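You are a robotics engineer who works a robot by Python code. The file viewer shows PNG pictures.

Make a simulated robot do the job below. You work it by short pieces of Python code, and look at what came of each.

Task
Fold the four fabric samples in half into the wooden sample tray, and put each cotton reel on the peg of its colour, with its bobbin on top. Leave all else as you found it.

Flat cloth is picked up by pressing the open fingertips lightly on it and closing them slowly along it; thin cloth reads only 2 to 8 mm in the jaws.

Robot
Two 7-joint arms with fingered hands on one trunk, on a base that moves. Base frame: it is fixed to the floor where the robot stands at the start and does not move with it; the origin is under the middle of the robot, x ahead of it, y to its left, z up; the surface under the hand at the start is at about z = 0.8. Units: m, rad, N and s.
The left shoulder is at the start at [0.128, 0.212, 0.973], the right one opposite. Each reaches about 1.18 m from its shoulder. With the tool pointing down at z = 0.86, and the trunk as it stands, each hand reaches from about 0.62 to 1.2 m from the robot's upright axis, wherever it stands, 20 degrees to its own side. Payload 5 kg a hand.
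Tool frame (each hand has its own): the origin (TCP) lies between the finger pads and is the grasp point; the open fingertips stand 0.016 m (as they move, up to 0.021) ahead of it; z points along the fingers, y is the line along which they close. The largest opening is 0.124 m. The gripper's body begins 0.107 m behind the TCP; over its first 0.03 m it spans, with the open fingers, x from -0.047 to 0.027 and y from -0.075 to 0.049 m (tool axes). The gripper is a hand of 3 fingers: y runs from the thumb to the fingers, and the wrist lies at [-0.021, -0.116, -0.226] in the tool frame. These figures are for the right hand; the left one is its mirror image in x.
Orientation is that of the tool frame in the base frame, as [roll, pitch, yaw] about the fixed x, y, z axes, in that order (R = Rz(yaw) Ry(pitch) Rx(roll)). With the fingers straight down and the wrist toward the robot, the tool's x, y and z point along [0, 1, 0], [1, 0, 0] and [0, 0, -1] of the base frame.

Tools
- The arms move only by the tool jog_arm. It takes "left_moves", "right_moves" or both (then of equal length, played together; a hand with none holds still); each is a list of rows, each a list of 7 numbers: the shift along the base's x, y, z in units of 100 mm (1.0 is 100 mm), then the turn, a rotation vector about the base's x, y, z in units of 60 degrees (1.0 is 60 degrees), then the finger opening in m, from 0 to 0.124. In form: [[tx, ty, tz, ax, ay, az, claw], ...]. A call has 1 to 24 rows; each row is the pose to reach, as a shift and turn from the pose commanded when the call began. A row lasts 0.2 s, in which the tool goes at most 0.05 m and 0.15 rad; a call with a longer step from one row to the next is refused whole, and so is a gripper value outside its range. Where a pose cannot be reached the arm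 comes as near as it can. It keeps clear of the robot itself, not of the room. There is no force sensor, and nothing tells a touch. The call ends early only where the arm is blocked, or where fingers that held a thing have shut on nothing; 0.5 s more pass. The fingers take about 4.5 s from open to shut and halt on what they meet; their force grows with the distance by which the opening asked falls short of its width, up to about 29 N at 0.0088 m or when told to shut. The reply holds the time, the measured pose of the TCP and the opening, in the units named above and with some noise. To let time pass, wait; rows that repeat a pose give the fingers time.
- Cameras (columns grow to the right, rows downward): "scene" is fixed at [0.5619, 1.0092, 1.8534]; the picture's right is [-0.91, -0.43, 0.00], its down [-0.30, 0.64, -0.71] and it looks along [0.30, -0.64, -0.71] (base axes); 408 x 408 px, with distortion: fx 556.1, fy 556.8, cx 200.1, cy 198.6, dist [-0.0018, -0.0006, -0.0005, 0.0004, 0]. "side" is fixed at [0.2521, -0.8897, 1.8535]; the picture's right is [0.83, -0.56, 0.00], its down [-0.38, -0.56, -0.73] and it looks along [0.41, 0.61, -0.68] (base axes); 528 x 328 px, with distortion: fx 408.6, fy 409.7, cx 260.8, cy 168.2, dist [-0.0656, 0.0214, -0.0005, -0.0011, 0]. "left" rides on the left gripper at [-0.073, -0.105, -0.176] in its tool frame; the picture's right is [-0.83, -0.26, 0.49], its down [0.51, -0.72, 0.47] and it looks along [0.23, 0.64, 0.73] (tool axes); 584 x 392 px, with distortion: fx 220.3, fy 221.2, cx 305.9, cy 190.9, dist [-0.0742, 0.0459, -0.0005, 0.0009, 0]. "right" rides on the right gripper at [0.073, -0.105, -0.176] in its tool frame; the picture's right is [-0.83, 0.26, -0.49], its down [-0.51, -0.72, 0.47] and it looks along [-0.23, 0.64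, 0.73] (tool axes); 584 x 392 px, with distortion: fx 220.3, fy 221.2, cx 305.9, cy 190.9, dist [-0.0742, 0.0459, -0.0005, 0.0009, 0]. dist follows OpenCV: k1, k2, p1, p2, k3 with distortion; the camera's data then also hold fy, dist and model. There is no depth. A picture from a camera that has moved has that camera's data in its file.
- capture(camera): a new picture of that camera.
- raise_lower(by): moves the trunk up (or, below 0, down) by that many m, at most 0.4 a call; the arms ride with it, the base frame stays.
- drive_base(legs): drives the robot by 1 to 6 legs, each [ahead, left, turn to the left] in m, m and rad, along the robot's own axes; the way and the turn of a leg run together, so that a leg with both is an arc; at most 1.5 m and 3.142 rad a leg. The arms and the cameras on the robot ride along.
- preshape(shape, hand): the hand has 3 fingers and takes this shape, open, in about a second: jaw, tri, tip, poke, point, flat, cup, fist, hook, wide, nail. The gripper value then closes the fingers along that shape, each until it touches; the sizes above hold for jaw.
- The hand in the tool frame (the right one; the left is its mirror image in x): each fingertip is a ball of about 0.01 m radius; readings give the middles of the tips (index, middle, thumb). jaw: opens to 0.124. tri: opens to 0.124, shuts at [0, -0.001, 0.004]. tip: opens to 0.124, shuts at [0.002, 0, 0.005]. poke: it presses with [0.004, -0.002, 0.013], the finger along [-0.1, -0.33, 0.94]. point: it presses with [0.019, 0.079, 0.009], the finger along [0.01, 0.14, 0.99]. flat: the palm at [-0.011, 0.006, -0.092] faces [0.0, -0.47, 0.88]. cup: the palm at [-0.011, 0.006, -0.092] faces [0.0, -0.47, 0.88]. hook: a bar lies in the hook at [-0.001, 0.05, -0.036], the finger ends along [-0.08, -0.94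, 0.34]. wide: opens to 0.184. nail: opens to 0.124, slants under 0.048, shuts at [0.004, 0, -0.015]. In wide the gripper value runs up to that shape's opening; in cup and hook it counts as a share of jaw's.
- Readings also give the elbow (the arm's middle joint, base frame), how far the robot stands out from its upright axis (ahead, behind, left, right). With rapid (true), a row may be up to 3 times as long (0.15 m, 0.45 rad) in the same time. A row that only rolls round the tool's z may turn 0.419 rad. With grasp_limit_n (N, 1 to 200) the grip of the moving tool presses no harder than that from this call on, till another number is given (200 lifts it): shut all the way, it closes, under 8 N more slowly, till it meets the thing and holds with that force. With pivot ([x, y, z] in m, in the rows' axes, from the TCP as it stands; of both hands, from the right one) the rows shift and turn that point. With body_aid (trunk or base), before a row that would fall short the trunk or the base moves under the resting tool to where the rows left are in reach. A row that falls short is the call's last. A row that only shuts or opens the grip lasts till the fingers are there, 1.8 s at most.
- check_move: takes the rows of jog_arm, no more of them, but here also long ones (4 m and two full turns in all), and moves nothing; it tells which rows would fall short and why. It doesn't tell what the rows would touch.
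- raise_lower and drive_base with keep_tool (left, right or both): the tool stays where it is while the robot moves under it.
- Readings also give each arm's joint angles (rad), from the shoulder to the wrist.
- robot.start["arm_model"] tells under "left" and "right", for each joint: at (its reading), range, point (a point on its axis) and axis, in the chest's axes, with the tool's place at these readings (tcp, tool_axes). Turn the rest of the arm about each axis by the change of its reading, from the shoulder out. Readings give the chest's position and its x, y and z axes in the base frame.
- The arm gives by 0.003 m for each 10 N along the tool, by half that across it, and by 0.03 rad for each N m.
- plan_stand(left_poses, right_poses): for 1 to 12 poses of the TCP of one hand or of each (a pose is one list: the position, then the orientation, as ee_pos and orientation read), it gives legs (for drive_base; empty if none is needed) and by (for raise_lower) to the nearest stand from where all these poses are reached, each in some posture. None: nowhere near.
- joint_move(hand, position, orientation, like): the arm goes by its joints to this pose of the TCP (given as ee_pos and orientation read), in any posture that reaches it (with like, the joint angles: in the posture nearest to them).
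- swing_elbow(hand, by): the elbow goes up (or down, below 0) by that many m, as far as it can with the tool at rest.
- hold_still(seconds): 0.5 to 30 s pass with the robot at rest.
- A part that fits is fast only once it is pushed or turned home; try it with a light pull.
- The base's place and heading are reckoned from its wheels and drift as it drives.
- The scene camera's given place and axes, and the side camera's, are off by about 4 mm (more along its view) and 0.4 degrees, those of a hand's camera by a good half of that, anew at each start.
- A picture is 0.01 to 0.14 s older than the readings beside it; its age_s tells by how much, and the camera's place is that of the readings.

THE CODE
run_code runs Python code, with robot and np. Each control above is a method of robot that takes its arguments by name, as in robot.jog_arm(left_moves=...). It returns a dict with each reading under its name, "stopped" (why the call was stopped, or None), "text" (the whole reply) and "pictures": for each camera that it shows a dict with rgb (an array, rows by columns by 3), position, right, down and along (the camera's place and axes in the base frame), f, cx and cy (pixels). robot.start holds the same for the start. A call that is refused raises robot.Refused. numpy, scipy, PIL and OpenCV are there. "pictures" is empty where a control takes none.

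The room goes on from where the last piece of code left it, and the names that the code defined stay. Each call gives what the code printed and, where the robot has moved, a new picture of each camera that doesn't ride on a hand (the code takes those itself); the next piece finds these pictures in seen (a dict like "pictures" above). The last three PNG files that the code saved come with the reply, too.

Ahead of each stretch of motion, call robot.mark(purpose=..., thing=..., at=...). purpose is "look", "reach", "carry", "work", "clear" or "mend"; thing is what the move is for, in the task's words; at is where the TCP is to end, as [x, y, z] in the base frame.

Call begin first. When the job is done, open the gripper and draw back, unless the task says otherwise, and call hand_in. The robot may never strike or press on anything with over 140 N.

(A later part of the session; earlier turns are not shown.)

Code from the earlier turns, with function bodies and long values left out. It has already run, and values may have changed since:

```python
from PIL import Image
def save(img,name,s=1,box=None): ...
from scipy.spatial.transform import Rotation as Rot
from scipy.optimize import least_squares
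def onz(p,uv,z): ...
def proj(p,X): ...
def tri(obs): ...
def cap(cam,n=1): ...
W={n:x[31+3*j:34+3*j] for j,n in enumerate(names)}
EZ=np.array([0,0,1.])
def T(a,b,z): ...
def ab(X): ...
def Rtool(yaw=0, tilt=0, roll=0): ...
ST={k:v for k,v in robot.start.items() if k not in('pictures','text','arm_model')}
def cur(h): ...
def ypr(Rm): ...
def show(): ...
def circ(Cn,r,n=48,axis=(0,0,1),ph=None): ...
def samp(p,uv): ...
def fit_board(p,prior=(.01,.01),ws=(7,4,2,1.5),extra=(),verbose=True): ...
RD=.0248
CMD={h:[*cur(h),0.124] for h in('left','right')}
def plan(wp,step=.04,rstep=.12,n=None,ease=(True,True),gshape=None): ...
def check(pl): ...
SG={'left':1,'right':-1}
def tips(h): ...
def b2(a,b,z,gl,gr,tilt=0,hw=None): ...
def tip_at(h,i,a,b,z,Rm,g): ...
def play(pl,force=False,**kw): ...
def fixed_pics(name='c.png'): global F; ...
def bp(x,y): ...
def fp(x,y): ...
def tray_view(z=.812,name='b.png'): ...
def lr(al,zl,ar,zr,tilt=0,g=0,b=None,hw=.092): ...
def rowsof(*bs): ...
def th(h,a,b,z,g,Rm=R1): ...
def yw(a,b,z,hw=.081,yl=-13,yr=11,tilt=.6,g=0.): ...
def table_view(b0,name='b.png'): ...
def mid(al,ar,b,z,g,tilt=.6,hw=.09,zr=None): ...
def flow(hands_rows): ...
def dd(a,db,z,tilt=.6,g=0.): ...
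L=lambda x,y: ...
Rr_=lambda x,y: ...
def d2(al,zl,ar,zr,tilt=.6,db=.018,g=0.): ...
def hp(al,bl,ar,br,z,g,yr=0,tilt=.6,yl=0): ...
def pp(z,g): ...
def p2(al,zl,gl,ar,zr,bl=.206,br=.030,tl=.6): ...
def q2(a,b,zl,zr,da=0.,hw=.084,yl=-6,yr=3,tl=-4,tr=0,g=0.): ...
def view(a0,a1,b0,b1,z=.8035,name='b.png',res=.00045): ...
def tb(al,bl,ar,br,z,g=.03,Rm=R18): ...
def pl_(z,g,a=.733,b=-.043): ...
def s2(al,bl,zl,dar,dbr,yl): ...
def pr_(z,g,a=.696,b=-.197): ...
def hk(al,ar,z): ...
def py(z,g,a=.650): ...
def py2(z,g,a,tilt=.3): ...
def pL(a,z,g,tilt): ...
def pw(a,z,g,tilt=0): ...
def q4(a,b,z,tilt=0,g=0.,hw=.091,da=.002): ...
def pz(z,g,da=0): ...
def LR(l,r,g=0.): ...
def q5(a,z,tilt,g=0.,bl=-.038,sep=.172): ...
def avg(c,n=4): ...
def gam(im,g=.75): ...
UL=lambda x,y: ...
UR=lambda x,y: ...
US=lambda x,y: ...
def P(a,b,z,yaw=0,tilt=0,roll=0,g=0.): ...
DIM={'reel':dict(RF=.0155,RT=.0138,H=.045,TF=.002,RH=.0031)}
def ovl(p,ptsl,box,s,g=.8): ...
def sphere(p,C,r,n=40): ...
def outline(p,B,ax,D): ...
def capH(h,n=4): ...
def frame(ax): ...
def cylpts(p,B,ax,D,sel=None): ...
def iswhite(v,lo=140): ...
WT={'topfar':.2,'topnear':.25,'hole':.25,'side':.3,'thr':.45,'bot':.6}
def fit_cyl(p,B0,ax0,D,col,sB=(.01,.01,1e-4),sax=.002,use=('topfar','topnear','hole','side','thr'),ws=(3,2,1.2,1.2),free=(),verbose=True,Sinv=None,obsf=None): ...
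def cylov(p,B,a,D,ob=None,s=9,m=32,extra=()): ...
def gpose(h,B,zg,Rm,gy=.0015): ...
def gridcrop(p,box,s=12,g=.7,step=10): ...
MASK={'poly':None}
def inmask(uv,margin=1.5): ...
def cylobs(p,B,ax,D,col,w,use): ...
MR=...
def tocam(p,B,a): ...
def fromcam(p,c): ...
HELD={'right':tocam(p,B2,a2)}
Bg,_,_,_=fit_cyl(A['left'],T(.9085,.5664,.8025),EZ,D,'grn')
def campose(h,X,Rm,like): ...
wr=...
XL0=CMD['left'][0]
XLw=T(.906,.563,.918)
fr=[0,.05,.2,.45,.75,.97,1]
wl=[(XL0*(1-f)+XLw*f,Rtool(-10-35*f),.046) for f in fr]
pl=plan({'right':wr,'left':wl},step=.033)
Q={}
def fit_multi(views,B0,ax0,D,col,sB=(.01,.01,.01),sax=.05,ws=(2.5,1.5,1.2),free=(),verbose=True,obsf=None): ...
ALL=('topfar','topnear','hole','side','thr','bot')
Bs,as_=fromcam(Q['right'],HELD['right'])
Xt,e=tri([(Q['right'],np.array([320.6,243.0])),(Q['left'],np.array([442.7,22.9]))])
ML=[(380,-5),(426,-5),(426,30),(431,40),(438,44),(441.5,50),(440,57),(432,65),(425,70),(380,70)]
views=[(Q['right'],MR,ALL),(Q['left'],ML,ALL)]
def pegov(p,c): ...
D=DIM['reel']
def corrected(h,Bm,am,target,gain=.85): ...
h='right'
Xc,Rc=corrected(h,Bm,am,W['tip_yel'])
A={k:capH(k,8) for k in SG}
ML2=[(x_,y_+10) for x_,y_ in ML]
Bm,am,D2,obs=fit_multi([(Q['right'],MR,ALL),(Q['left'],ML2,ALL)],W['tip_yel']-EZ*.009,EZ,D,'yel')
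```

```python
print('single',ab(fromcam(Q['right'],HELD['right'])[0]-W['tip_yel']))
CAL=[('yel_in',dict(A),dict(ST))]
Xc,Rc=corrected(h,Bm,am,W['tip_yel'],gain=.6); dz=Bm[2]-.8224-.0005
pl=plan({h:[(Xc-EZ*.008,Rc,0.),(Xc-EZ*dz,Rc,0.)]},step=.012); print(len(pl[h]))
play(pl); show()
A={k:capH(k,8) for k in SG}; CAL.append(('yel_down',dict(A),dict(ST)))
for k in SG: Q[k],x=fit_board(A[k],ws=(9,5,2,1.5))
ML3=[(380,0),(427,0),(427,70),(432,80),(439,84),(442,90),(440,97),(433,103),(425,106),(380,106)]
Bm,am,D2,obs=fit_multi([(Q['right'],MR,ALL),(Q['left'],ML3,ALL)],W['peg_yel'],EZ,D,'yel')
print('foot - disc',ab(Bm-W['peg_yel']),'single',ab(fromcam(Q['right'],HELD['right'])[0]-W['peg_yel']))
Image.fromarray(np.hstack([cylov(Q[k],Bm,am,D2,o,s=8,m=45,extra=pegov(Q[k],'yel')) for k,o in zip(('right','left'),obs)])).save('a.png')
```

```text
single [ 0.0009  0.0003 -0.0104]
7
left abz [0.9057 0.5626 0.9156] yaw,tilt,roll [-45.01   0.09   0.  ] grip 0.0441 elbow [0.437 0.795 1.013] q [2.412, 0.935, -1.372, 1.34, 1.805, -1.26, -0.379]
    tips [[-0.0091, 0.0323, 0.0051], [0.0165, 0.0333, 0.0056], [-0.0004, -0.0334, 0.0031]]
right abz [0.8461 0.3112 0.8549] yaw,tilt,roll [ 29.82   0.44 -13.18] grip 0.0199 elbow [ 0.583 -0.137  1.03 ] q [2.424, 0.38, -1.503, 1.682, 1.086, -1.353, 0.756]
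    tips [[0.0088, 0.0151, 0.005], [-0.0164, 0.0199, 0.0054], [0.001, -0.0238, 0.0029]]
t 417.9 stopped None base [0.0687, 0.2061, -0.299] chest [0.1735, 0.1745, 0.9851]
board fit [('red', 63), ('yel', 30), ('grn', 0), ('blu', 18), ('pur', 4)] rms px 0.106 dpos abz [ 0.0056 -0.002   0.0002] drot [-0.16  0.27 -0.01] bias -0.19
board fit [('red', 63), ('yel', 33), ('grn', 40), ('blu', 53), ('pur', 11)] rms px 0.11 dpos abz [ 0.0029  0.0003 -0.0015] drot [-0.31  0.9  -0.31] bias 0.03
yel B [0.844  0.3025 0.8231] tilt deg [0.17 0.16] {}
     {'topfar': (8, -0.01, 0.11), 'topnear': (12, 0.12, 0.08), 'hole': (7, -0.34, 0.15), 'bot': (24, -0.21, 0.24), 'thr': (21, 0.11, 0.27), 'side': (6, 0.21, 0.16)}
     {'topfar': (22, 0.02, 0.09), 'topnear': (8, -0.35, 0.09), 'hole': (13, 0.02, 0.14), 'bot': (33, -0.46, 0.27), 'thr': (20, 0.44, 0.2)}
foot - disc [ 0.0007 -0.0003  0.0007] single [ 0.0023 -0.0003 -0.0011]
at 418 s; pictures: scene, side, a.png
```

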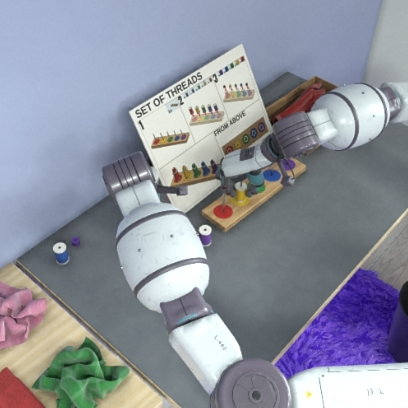

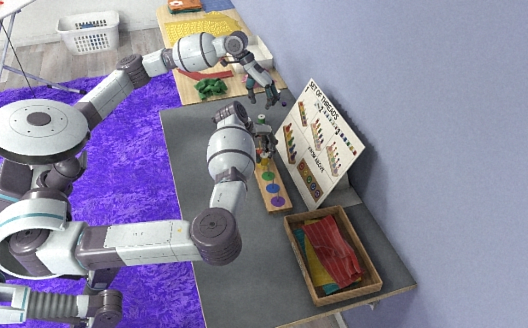

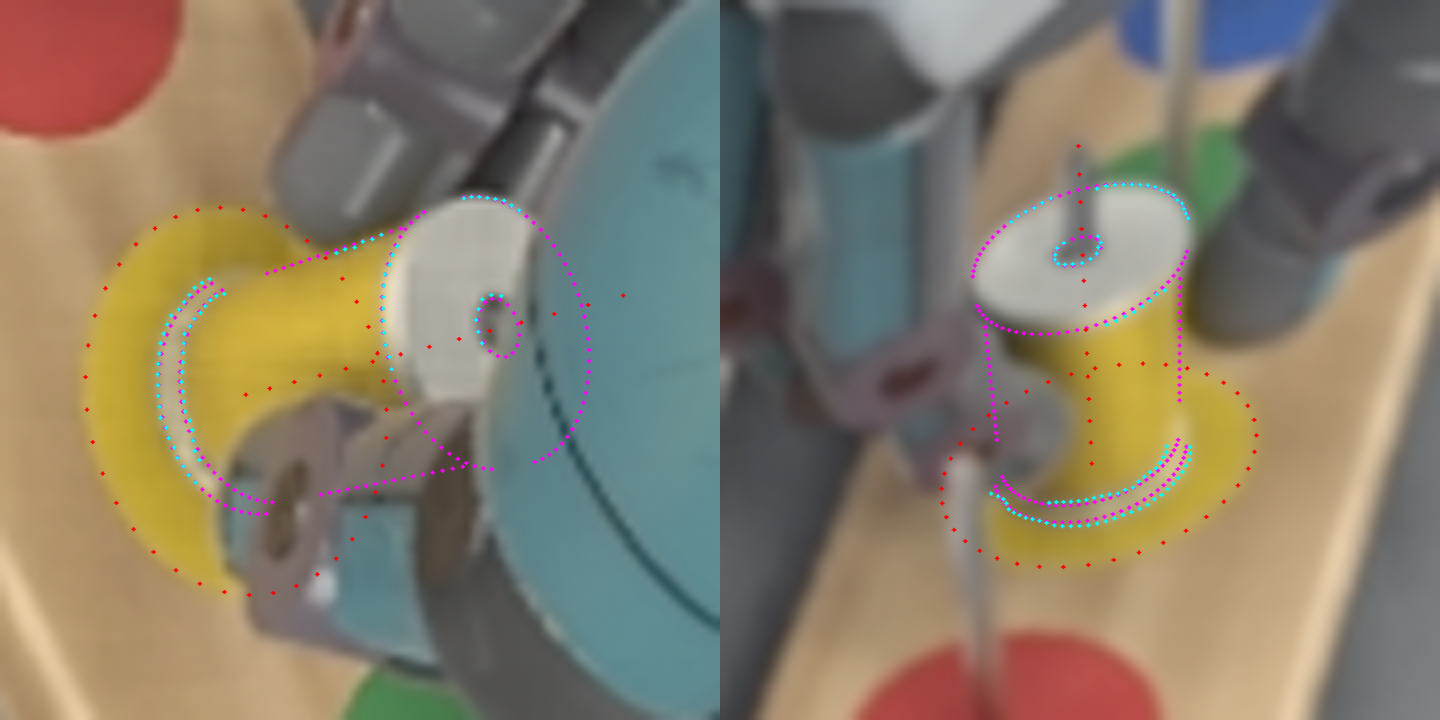

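```python
MASK['poly']=None
Bg2,_,_,_=fit_cyl(A['left'],Bg,EZ,D,'grn',use=('topfar','topnear','hole'))
RLg=Rtool(-25); XLg=gpose('left',(Bg+Bg2)/2,.027,RLg,gy=-.001); print(ab(XLg))
robot.mark(purpose="clear",thing="yellow cotton reel",at=ab(CMD['right'][0]).tolist() and (CMD['right'][0]+EZ*.06).tolist())
X0,R0_,_=CMD['right']; yv=R0_[:,1]
play({'right':[(X0-yv*.002,R0_,.042)]})
show()
robot.mark(purpose="reach",thing="green cotton reel",at=XLg.tolist())
X0=CMD['right'][0]; XL0=CMD['left'][0]
PARK=P(.885,-.075,.93,70,0,0,.042)
wr=[(X0+EZ*.035,R0_,.042),(X0+T(0,-.015,.07),Rtool(32,0,-12),.042),P(.85,.13,.935,48,0,-6,.042),PARK]
wl=[(XL0-EZ*.004,Rtool(-43),.046),(XL0*.7+.3*(XLg+EZ*.05),Rtool(-38),.046),(XLg+EZ*.035,RLg,.046),(XLg+EZ*.001,RLg,.046)]
pl=plan({'right':wr,'left':wl},step=.035); print(len(pl['left']),check(pl)); print([ab(r[0]).round(3) for r in pl['left']])
```

```text
grn B [0.9085 0.5667 0.8024] tilt deg [-0.01  0.01] {} {'topfar': (27, 0.01, 0.16), 'topnear': (17, -0.04, 0.07), 'hole': (16, 0.51, 0.19)}
[0.908  0.5633 0.8339]
left abz [0.9057 0.5626 0.9157] yaw,tilt,roll [-45.01   0.09   0.  ] grip 0.0441 elbow [0.437 0.795 1.013] q [2.412, 0.935, -1.372, 1.34, 1.805, -1.26, -0.379]
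    tips [[-0.0091, 0.0323, 0.0051], [0.0165, 0.0333, 0.0056], [-0.0004, -0.0334, 0.0031]]
right abz [0.845  0.3103 0.8549] yaw,tilt,roll [ 29.82   0.44 -13.18] grip 0.0213 elbow [ 0.584 -0.137  1.03 ] q [2.424, 0.382, -1.501, 1.686, 1.086, -1.353, 0.757]
    tips [[0.0095, 0.0165, 0.0061], [-0.0159, 0.0216, 0.0056], [-0.0004, -0.0262, 0.0035]]
t 418.5 stopped None base [0.0687, 0.2061, -0.299] chest [0.1734, 0.1745, 0.9851]
15 every row is in reach
[array([0.906, 0.563, 0.916]), array([0.906, 0.563, 0.913]), array([0.907, 0.563, 0.907]), array([0.907, 0.563, 0.898]), array([0.907, 0.563, 0.89 ]), array([0.908, 0.563, 0.882]), array([0.908, 0.563, 0.875]), array([0.908, 0.563, 0.868]), array([0.908, 0.563, 0.862]), array([0.908, 0.563, 0.856]), array([0.908, 0.563, 0.85 ]), array([0.908, 0.563, 0.844]), array([0.908, 0.563, 0.84 ]), array([0.908, 0.563, 0.836]), array([0.908, 0.563, 0.835])]
at 419 s; pictures: scene, side
```

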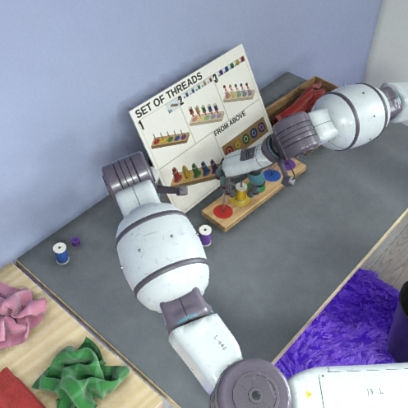

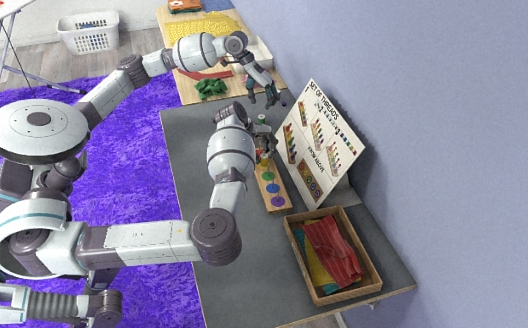

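```python
p=capH('right',2)
Image.fromarray(gridcrop(p,(255,185,355,300),8)).save('a.png')
```

```text
at 419 s; pictures: a.png
```

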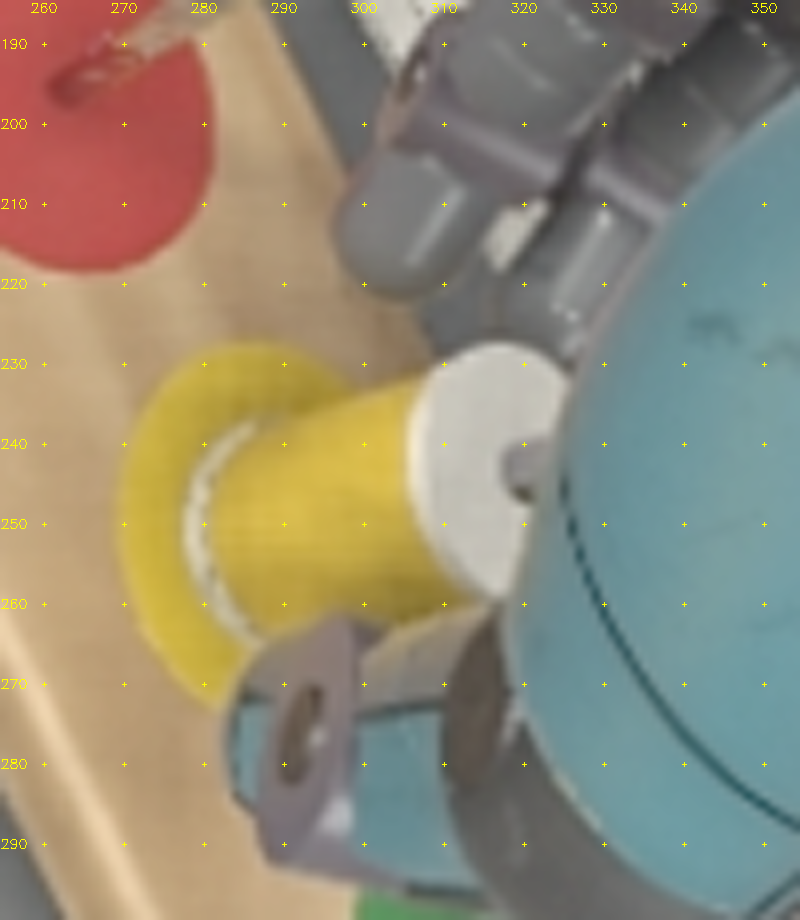

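```python
play(pl)
play({'left':[(XLg+EZ*.001,RLg,0.)]},grasp_limit_n=6); show()
A={k:capH(k,8) for k in SG}
save(np.hstack([A['left']['rgb'],A['right']['rgb']]),'a.png',1.4)
Image.fromarray(gridcrop(A['left'],(265,195,350,285),11)).save('b.png')
```

```text
left abz [0.9077 0.563  0.8331] yaw,tilt,roll [-25.02  -0.02   0.  ] grip 0.0185 elbow [0.415 0.814 0.989] q [2.353, 1.002, -1.456, 1.515, 1.536, -1.086, 0.087]
    tips [[-0.0099, 0.0167, 0.0055], [0.016, 0.0185, 0.0056], [-0.0004, -0.024, 0.0041]]
right abz [ 0.8852 -0.0746  0.929 ] yaw,tilt,roll [69.81 -0.09 -0.29] grip 0.0395 elbow [ 0.476 -0.326  0.993] q [2.33, 0.838, -1.194, 1.276, 1.909, -1.478, -0.73]
    tips [[0.0091, 0.0306, 0.0057], [-0.0165, 0.0311, 0.0045], [-0.0004, -0.031, 0.0042]]
t 424.4 stopped None base [0.0687, 0.2061, -0.299] chest [0.1734, 0.1744, 0.9838]
at 424 s; pictures: scene, side, a.png, b.png
```

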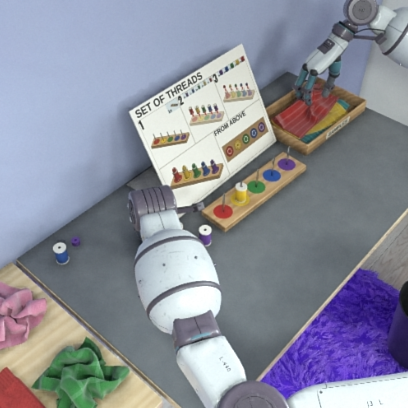

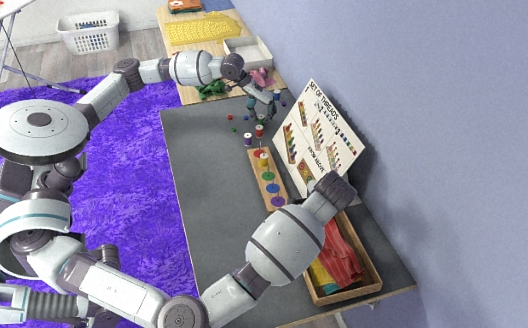

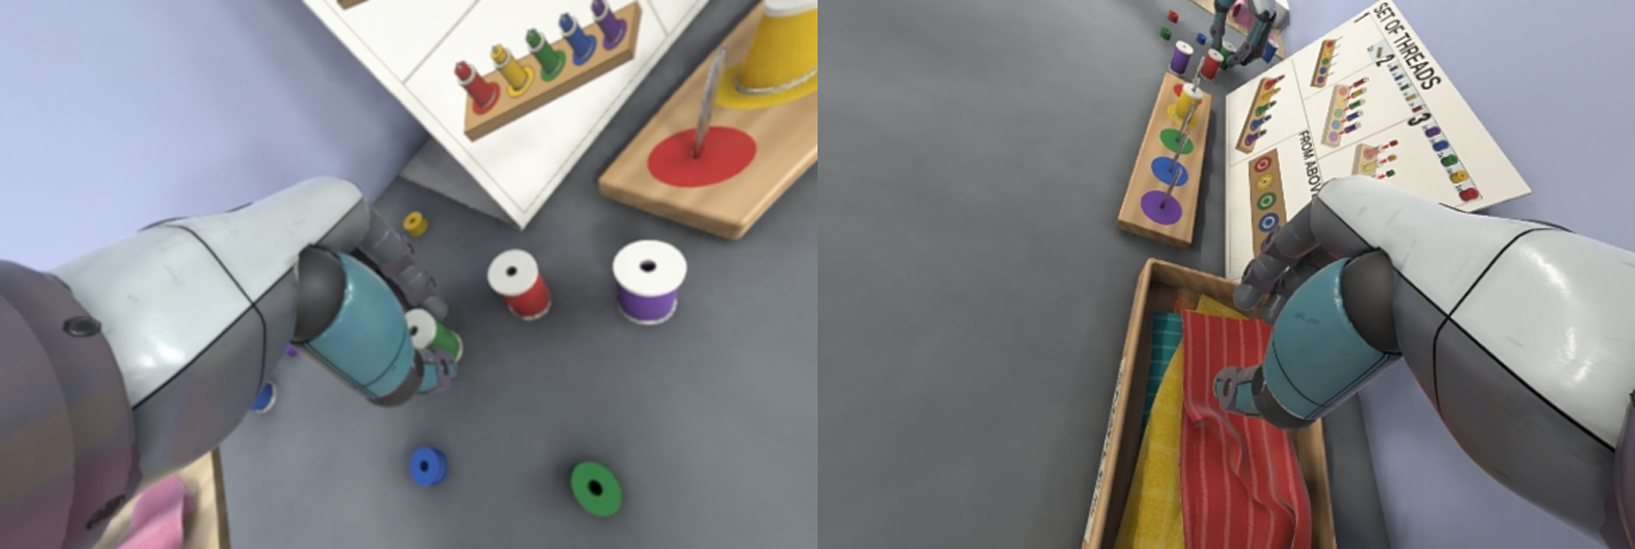

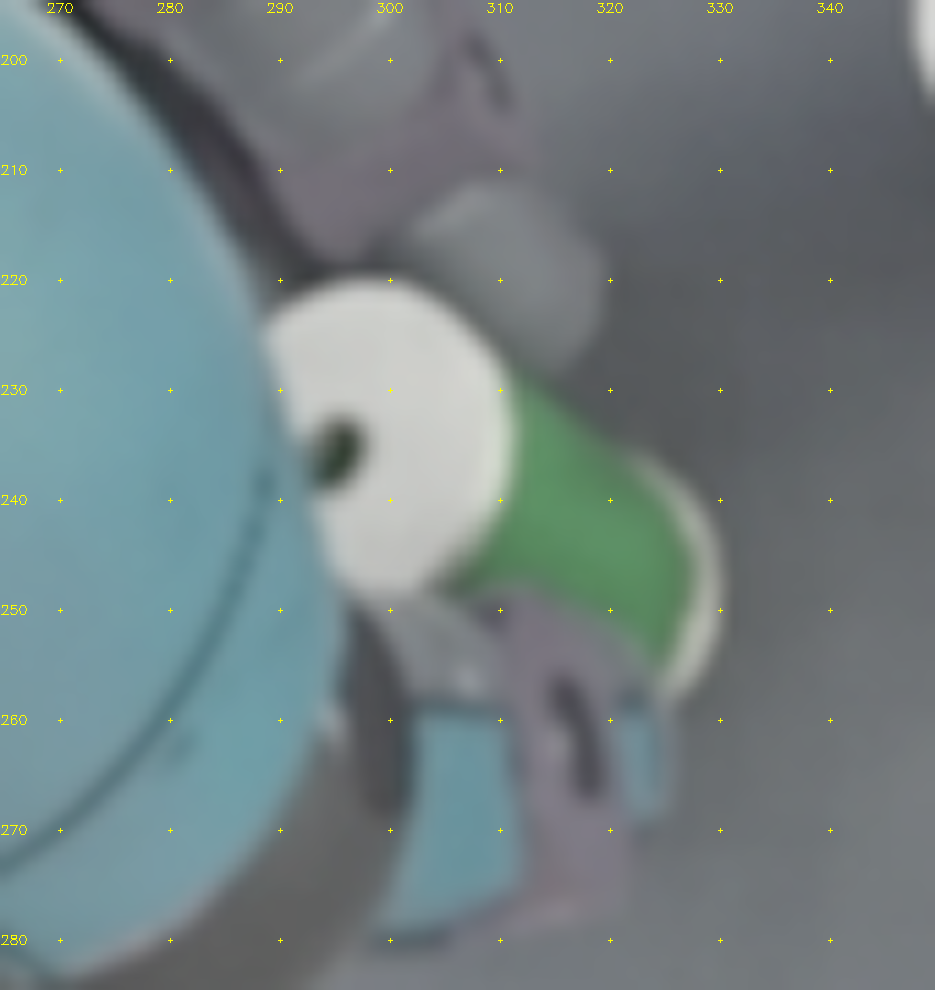

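```python
MLh=[(268,195),(282,209),(288.5,222),(291,233),(293.5,242),(296,248.5),(303,248.5),(308,249),(312,247.5),(318,250),(323,254),(325.5,259),(326,290),(250,290),(250,195)]
DL=dict(RF=.0152,RT=.0138,H=.045,TF=.003,RH=.0029)     # as the blurrier left camera sees it
def circum(h):
    t=np.array(ST[h+'_fingertips'])[:,:2]; M=2*(t[1:]-t[0]); c=np.linalg.solve(M,np.sum(t[1:]**2,1)-np.sum(t[0]**2)); return c,np.linalg.norm(t[0]-c)
def held_reel(col,hole):
    p=A['left']; Bi=onz(p,hole,.8475)-EZ*.045
    B,a,_,obs=fit_multi([(p,MLh,ALL)],Bi,EZ,DL,col,sB=(.01,.01,1e-4),sax=.03)
    X,Rm=cur('left'); print('in tool',(Rm.T@(B+a*.027-X)).round(4),'tips circle',circum('left'))
    Image.fromarray(cylov(p,B,a,DL,obs[0],s=10,m=36)).save('a.png')
    return B,a
Bq,aq=held_reel('grn',(295.2,235.8))
HELD['left']=tocam(A['left'],Bq,aq)
OFFL=T(-.0057,.0018,-.001)     # told - true for what the left camera sees
def to_peg(col,Bq,gap=.007,yaw=-20,via=None,zc=.94,g=0.):
    X0,R0_,_=CMD['left']; Bt=R0_.T@(Bq-cur('left')[0]); Rp=Rtool(yaw)
    Xh=W['tip_'+col]+OFFL+EZ*(gap+.002)-Rp@Bt
    return X0,R0_,Xh,Rp
X0,R0_,Xh,Rp=to_peg('grn',Bq); print(ab(Xh))
robot.mark(purpose="carry",thing="green cotton reel",at=(Xh-EZ*.072).tolist())
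a0,b0_,z0=ab(X0); ah,bh,zh=ab(Xh)
pl=plan({'left':[(X0+EZ*.035,R0_,0),P(a0-.015,b0_-.03,.91,-24),P(ah+.02,.42,zh+.013,-22),P(ah,bh+.035,zh+.01,-20),(Xh,Rp,0)]},step=.035)
print(len(pl['left']),check(pl))
play(pl); show()
A={k:capH(k,8) for k in SG}
save(np.hstack([A['left']['rgb'],A['right']['rgb']]),'b.png',1.4)
Image.fromarray(np.hstack([gridcrop(A['left'],(265,195,375,305),8),gridcrop(A['right'],(215,50,325,160),8)])).save('c.png')
```

```text
grn B [0.9067 0.5675 0.8025] tilt deg [-0.4  -0.17] {}
     {'topfar': (12, 0.0, 0.06), 'topnear': (10, 0.06, 0.19), 'hole': (11, -0.07, 0.14), 'bot': (18, -0.15, 0.04), 'thr': (14, 0.24, 0.27), 'side': (9, -0.08, 0.18)}
in tool [ 0.0035 -0.0029  0.0036] tips circle (array([ 0.0044, -0.0014]), np.float64(0.02307164139186424))
[0.8358 0.2363 0.926 ]
14 every row is in reach
left abz [0.8348 0.2364 0.9239] yaw,tilt,roll [-20.32   0.09   0.  ] grip 0.0189 elbow [0.527 0.679 1.066] q [2.531, 0.62, -1.492, 1.752, 1.326, -1.29, 0.829]
    tips [[-0.0099, 0.0167, 0.0055], [0.016, 0.0185, 0.0056], [-0.0004, -0.024, 0.0041]]
right abz [ 0.8852 -0.0745  0.9292] yaw,tilt,roll [69.81 -0.09 -0.29] grip 0.0395 elbow [ 0.475 -0.326  0.993] q [2.328, 0.838, -1.194, 1.276, 1.909, -1.478, -0.73]
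    tips [[0.0091, 0.0306, 0.0057], [-0.0165, 0.0311, 0.0045], [-0.0004, -0.031, 0.0042]]
t 427.7 stopped None base [0.0687, 0.2061, -0.299] chest [0.1732, 0.1745, 0.9842]
at 428 s; pictures: scene, side, a.png, b.png, c.png
```

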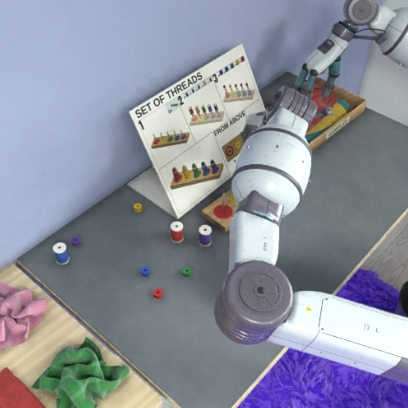

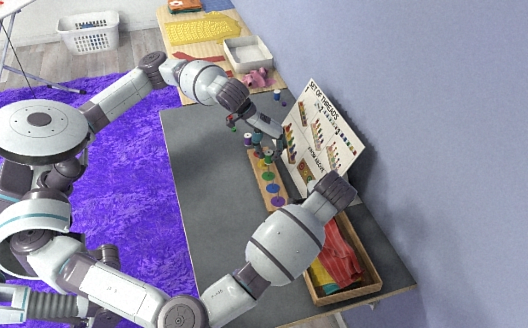

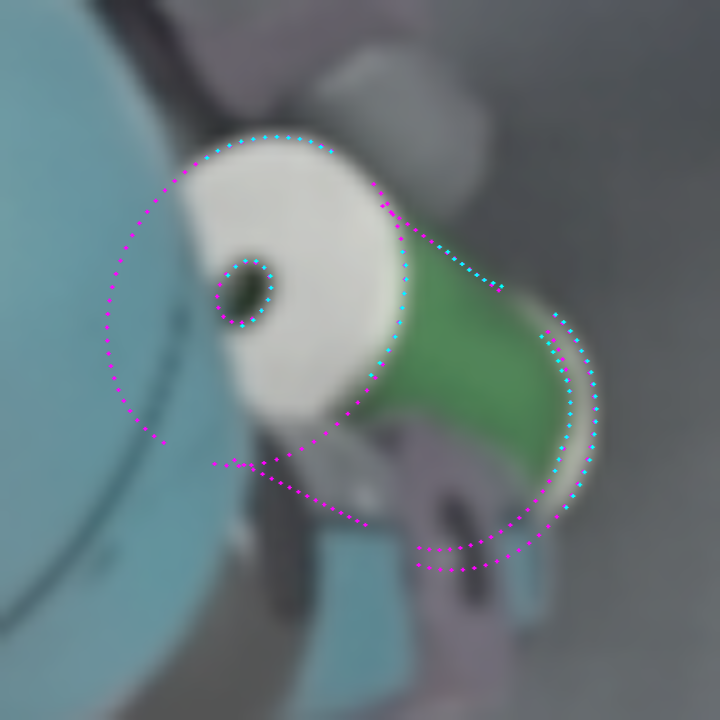

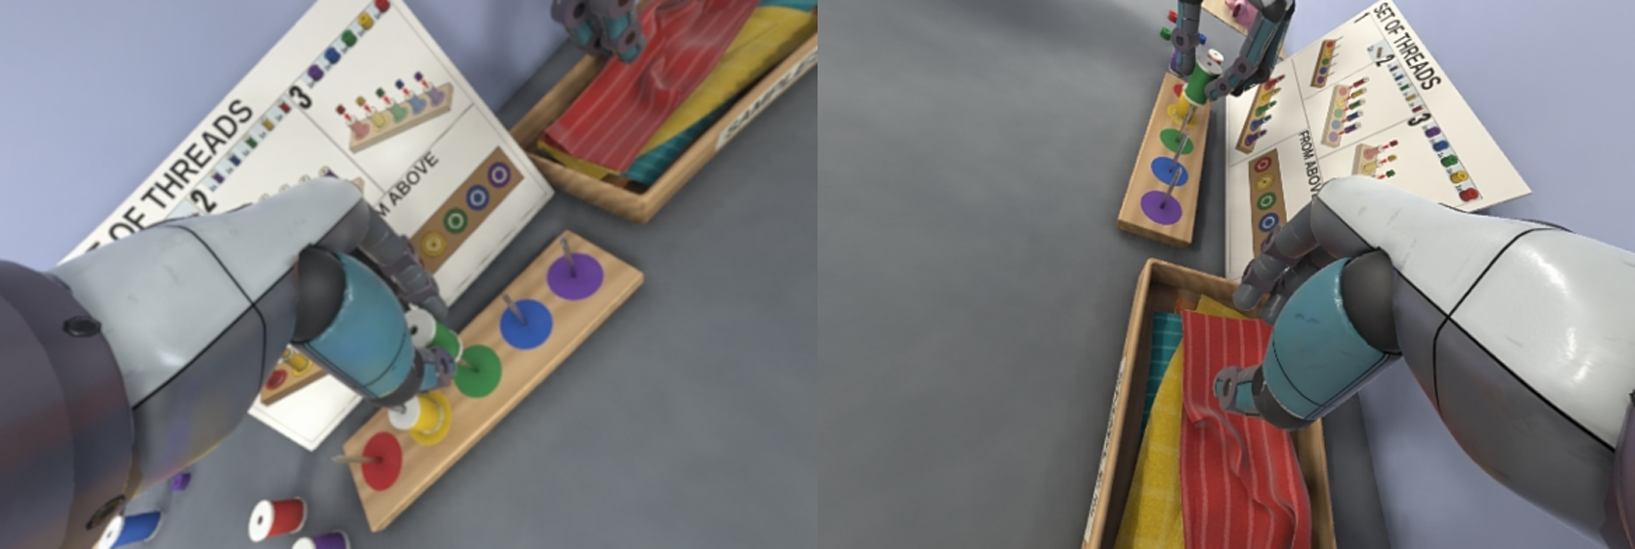

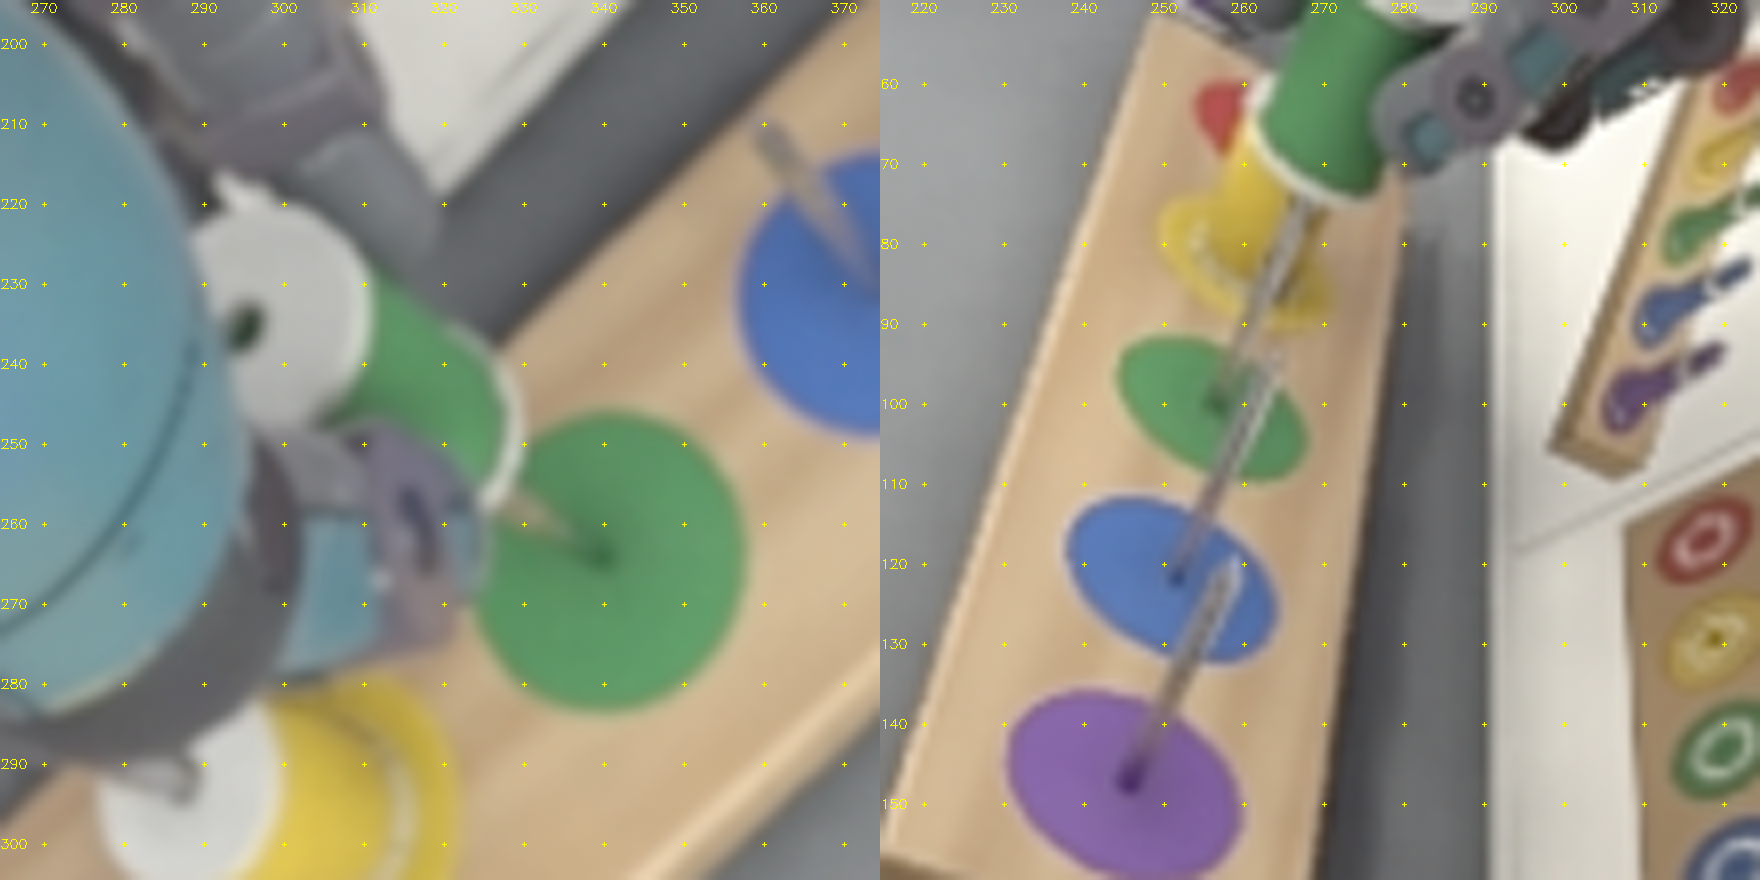

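```python
CORR=[0,0]
def shaft(p,c,z0,z1,mask=None):
    """lateral offset (px) of the peg's picture at its tip, the foot taken as fixed"""
    zz=np.linspace(z0,z1,30); X=W['peg_'+c]+zz[:,None]*EZ; uv=proj(p,X)
    v=X-p['position']; w=np.cross(EZ,v); w/=np.linalg.norm(w,axis=1)[:,None]
    t=uv[-1]-uv[0]; t/=np.linalg.norm(t); n=np.array([t[1],-t[0]])
    r=np.abs((proj(p,X+w*.0022)-uv)@n); sg=np.sign(((proj(p,X+w*.0022)-uv)@n).mean())
    MASK['poly']=mask; ok=~inmask(uv,3)&(uv[:,0]>6)&(uv[:,0]<577)&(uv[:,1]>6)&(uv[:,1]<385)
    if ok.sum()<8: return None
    ds=np.arange(-2.5,2.51,.1); sc=[]
    for d in ds:
        s=0
        for e in(1,-1):
            q=uv[ok]+n*(d*zz[ok]/.065+e*r[ok])[:,None]
            s+=np.sqrt(np.linalg.norm(samp(p,q+n*.6)-samp(p,q-n*.6),axis=1)).mean()
        sc.append(s)
    i=int(np.argmax(sc)); return ds[i],ds[i]*sg*.0022/r.mean(),int(ok.sum())
def locate():
    global A
    A={k:cap(k,8) for k in SG}
    for k in SG: Q[k],x=fit_board(A[k],prior=(.006,.004),ws=(9,5,2,1.5))
locate()
for k in SG: print(k,{c:(lambda s:None if s is None else (round(s[0],1),round(s[1]*1e3,1),s[2]))(shaft(Q[k],c,.015,.06,MLh if k=='left' else None)) for c in('red','grn','blu','pur')})
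Bs,as_=fromcam(Q['left'],HELD['left']); print('left alone',ab(Bs-W['tip_grn']),np.degrees(ab(as_)[:2]))
Image.fromarray(gridcrop(Q['right'],(245,20,315,100),12)).save('a.png')
```

```text
board fit [('red', 63), ('yel', 37), ('grn', 48), ('blu', 60), ('pur', 60)] rms px 0.108 dpos abz [ 0.0055 -0.0024  0.0026] drot [-0.22  0.28 -0.11] bias -0.14
board fit [('red', 20), ('yel', 42), ('grn', 47), ('blu', 53), ('pur', 60)] rms px 0.292 dpos abz [-0.0007  0.0058 -0.0021] drot [-0.01  0.13  0.32] bias -0.08
left {'red': (np.float64(-0.3), np.float64(-0.3), 30), 'grn': (np.float64(-0.2), np.float64(-0.2), 15), 'blu': (np.float64(0.1), np.float64(0.1), 30), 'pur': (np.float64(-0.3), np.float64(-0.3), 30)}
right {'red': (np.float64(2.5), np.float64(5.2), 30), 'grn': (np.float64(0.0), np.float64(0.0), 30), 'blu': (np.float64(-0.7), np.float64(-1.1), 30), 'pur': (np.float64(-0.5), np.float64(-0.7), 30)}
left alone [-0.002  -0.0019  0.0077] [-0.2506  0.1596]
at 428 s; pictures: a.png
```

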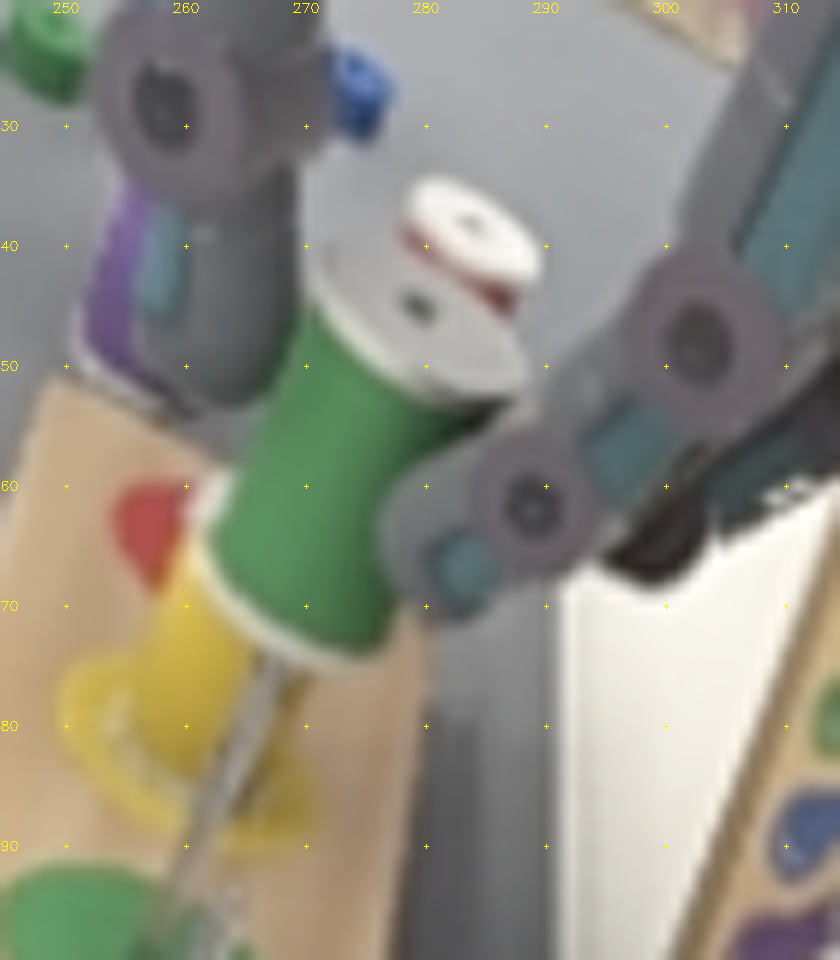

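```python
def fingermask(p,h='left',grow=.0005):
    """picture outline of the index and thumb tips of the left hand, seen from the other camera (list of discs)"""
    return None
MRo=[(300,40),(290,54),(283,56),(278,59.5),(276,64),(278,69),(284,72),(320,72),(320,40)]
Bm,am,_,obs=fit_multi([(Q['left'],MLh,ALL),(Q['right'],MRo,('topnear','hole','side','thr','bot'))],Bs,as_,DL,'grn',sB=(.004,.004,.004),sax=.02)
print('foot - tip',ab(Bm-W['tip_grn']))
Xt,e=tri([(Q['left'],np.array([295.2,235.5])),(Q['right'],np.array([279.2,44.9]))]); print('top hole',ab(Xt-W['tip_grn']),e)
Image.fromarray(np.hstack([cylov(Q[k],Bm,am,DL,o,s=10,m=40,extra=pegov(Q[k],'grn')) for k,o in zip(('left','right'),obs)])).save('a.png')
```

```text
grn B [0.8388 0.2369 0.8934] tilt deg [0.74 0.34] {}
     {'topfar': (7, -0.13, 0.15), 'topnear': (11, 0.09, 0.2), 'hole': (11, 0.06, 0.16), 'bot': (16, -0.13, 0.08), 'thr': (15, 0.15, 0.3), 'side': (9, -0.07, 0.2)}
     {'topnear': (14, -0.02, 0.07), 'hole': (6, 0.05, 0.46), 'bot': (16, -0.11, 0.28), 'thr': (33, -0.01, 0.19), 'side': (14, -0.03, 0.33)}
foot - tip [-0.0013 -0.002   0.006 ]
top hole [-0.002  -0.002   0.0518] [array([0.2, 0.2]), array([ 0.2, -0. ])]
at 428 s; pictures: a.png
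```

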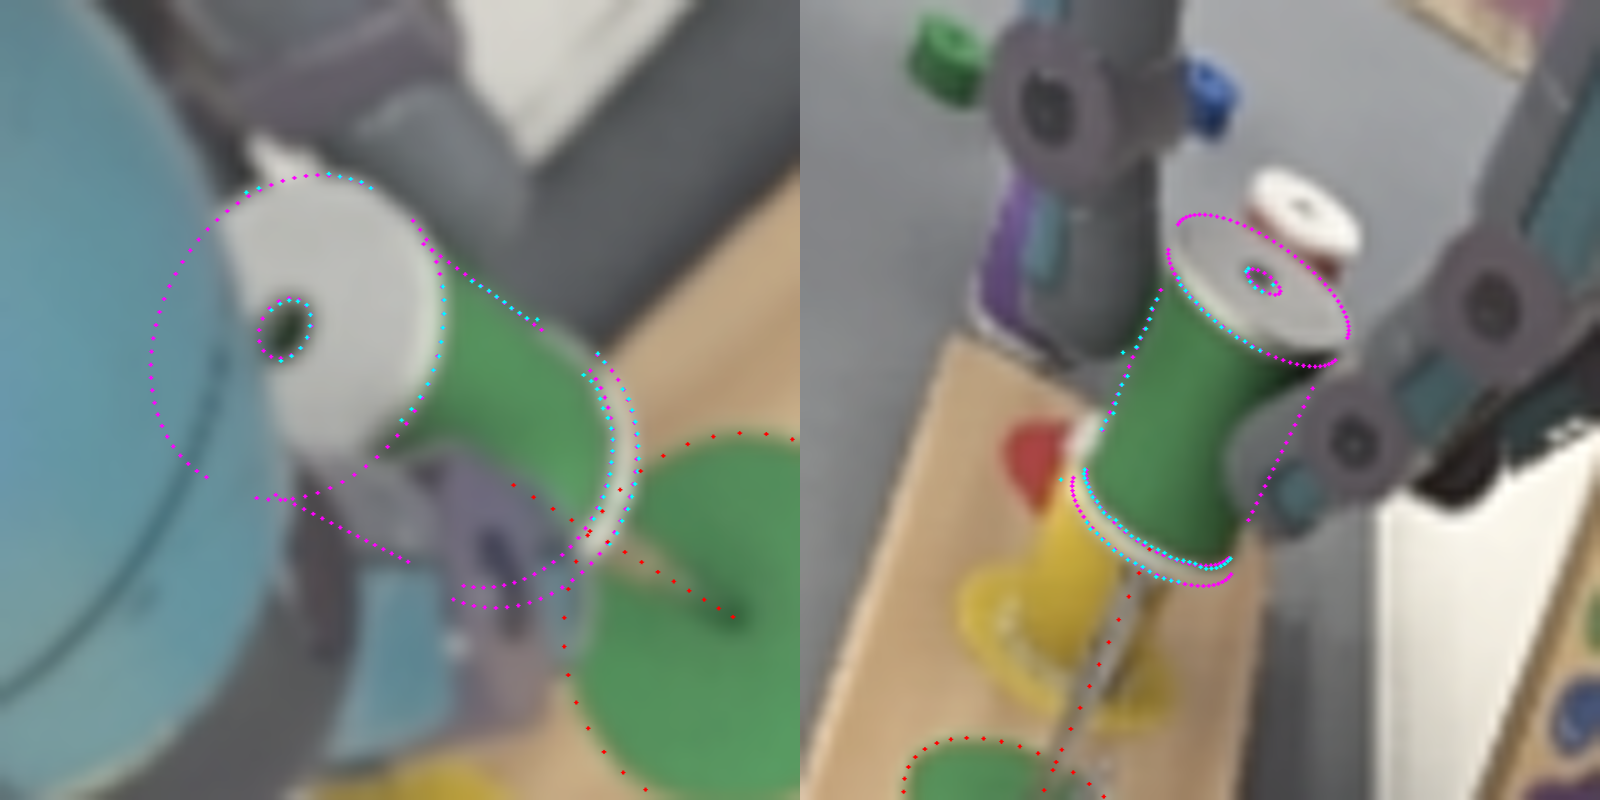

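```python
def holepix(p,c0,r=5):
    x0,y0=int(round(c0[0])),int(round(c0[1])); f=p['f32'][y0-r:y0+r+1,x0-r:x0+r+1].mean(-1)
    w=np.clip(np.percentile(f,35)-f,0,None)**2; yy,xx=np.mgrid[-r:r+1,-r:r+1]
    return np.array([x0+(w*xx).sum()/w.sum(),y0+(w*yy).sum()/w.sum()])
def seat_reel(col,off,gap,am=EZ,gain=0.):
    h='left'; X0,R0_,_=CMD[h]; foot=W['tip_'+col]+T(off[0],off[1],gap)
    Xc,Rc=corrected(h,foot,am,W['tip_'+col],gain=gain)
    p0=cap(h,4); Bs,as_=fromcam(p0,HELD[h]); B0_,a0_,_,_=fit_multi([(p0,MLh,ALL)],Bs,as_,DL,col,sB=(.003,.003,1e-4),sax=.03,verbose=False)
    c0=proj(p0,[B0_,B0_+a0_*.045])
    ds=[.0003,gap*.4,gap*.85,gap+.003,gap+.007,gap+.010]
    play({h:[(Xc-EZ*d,Rc,0.) for d in ds]})
    p1=cap(h,4); Bs,as_=fromcam(p1,tocam(p0,B0_,a0_)); B1,a1,_,o=fit_multi([(p1,MLh,ALL)],Bs,as_,DL,col,sB=(.003,.003,1e-4),sax=.03,verbose=False)
    c1=proj(p1,[B1,B1+a1*.045]); n=sum(len(v[0]) for v in o[0].values())
    dh=holepix(p1,c0[1])-holepix(p0,c0[1]); print('slip px',(c1-c0).round(2).tolist(),'hole',dh.round(2),'edges',n)
    if np.abs(c1-c0).max()>1.5 or np.abs(dh).max()>1.5 or n<30:
        Image.fromarray(np.hstack([gridcrop(q,(265,195,375,305),7) for q in(p0,p1)])).save('a.png'); raise RuntimeError('slipped')
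    dz=gap+.065-.0004
    play(plan({h:[(Xc-EZ*dz,Rc,0.)]},step=.013)); show()
seat_reel('grn',(-.0017,-.002),.0065)
locate()
Bm,am,_,obs=fit_multi([(Q['left'],MLh,ALL)],*fromcam(Q['left'],HELD['left']),DL,'grn',sB=(.003,.003,.0003),sax=.02)
print('foot - disc',ab(Bm-W['peg_grn']))
Image.fromarray(np.hstack([gridcrop(A['left'],(265,195,375,305),7),gridcrop(A['right'],(215,40,325,150),7)])).save('a.png')
```

```text
slip px [[0.12, 0.06], [-0.02, -0.15]] hole [-0.   -0.19] edges 69
left abz [0.8369 0.238  0.8528] yaw,tilt,roll [-20.32   0.09  -0.11] grip 0.0182 elbow [0.528 0.688 1.031] q [2.452, 0.639, -1.532, 1.796, 1.234, -1.223, 0.873]
    tips [[-0.0099, 0.0167, 0.0055], [0.016, 0.0185, 0.0056], [-0.0005, -0.0239, 0.0042]]
right abz [ 0.8853 -0.0745  0.9289] yaw,tilt,roll [69.81 -0.09 -0.29] grip 0.0395 elbow [ 0.475 -0.326  0.992] q [2.33, 0.838, -1.194, 1.276, 1.909, -1.478, -0.73]
    tips [[0.0091, 0.0306, 0.0057], [-0.0165, 0.0311, 0.0045], [-0.0004, -0.031, 0.0042]]
t 430.8 stopped None base [0.0687, 0.2061, -0.299] chest [0.1736, 0.1743, 0.9833]
board fit [('red', 63), ('yel', 29), ('grn', 26), ('blu', 60), ('pur', 60)] rms px 0.12 dpos abz [ 0.0054 -0.0021  0.0026] drot [-0.21  0.28 -0.11] bias -0.11
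board fit [('red', 3), ('yel', 0), ('grn', 26), ('blu', 53), ('pur', 60)] rms px 0.084 dpos abz [-0.0007  0.0058 -0.0023] drot [-0.    0.04  0.42] bias -0.05
grn B [0.84   0.2392 0.8238] tilt deg [ 0.16 -0.18] {}
     {'topfar': (12, 0.01, 0.09), 'topnear': (10, 0.08, 0.06), 'hole': (8, -0.65, 0.21), 'bot': (18, -0.18, 0.09), 'thr': (14, 0.18, 0.26)}
foot - disc [-0.0001  0.0003  0.0014]
at 431 s; pictures: scene, side, a.png
```

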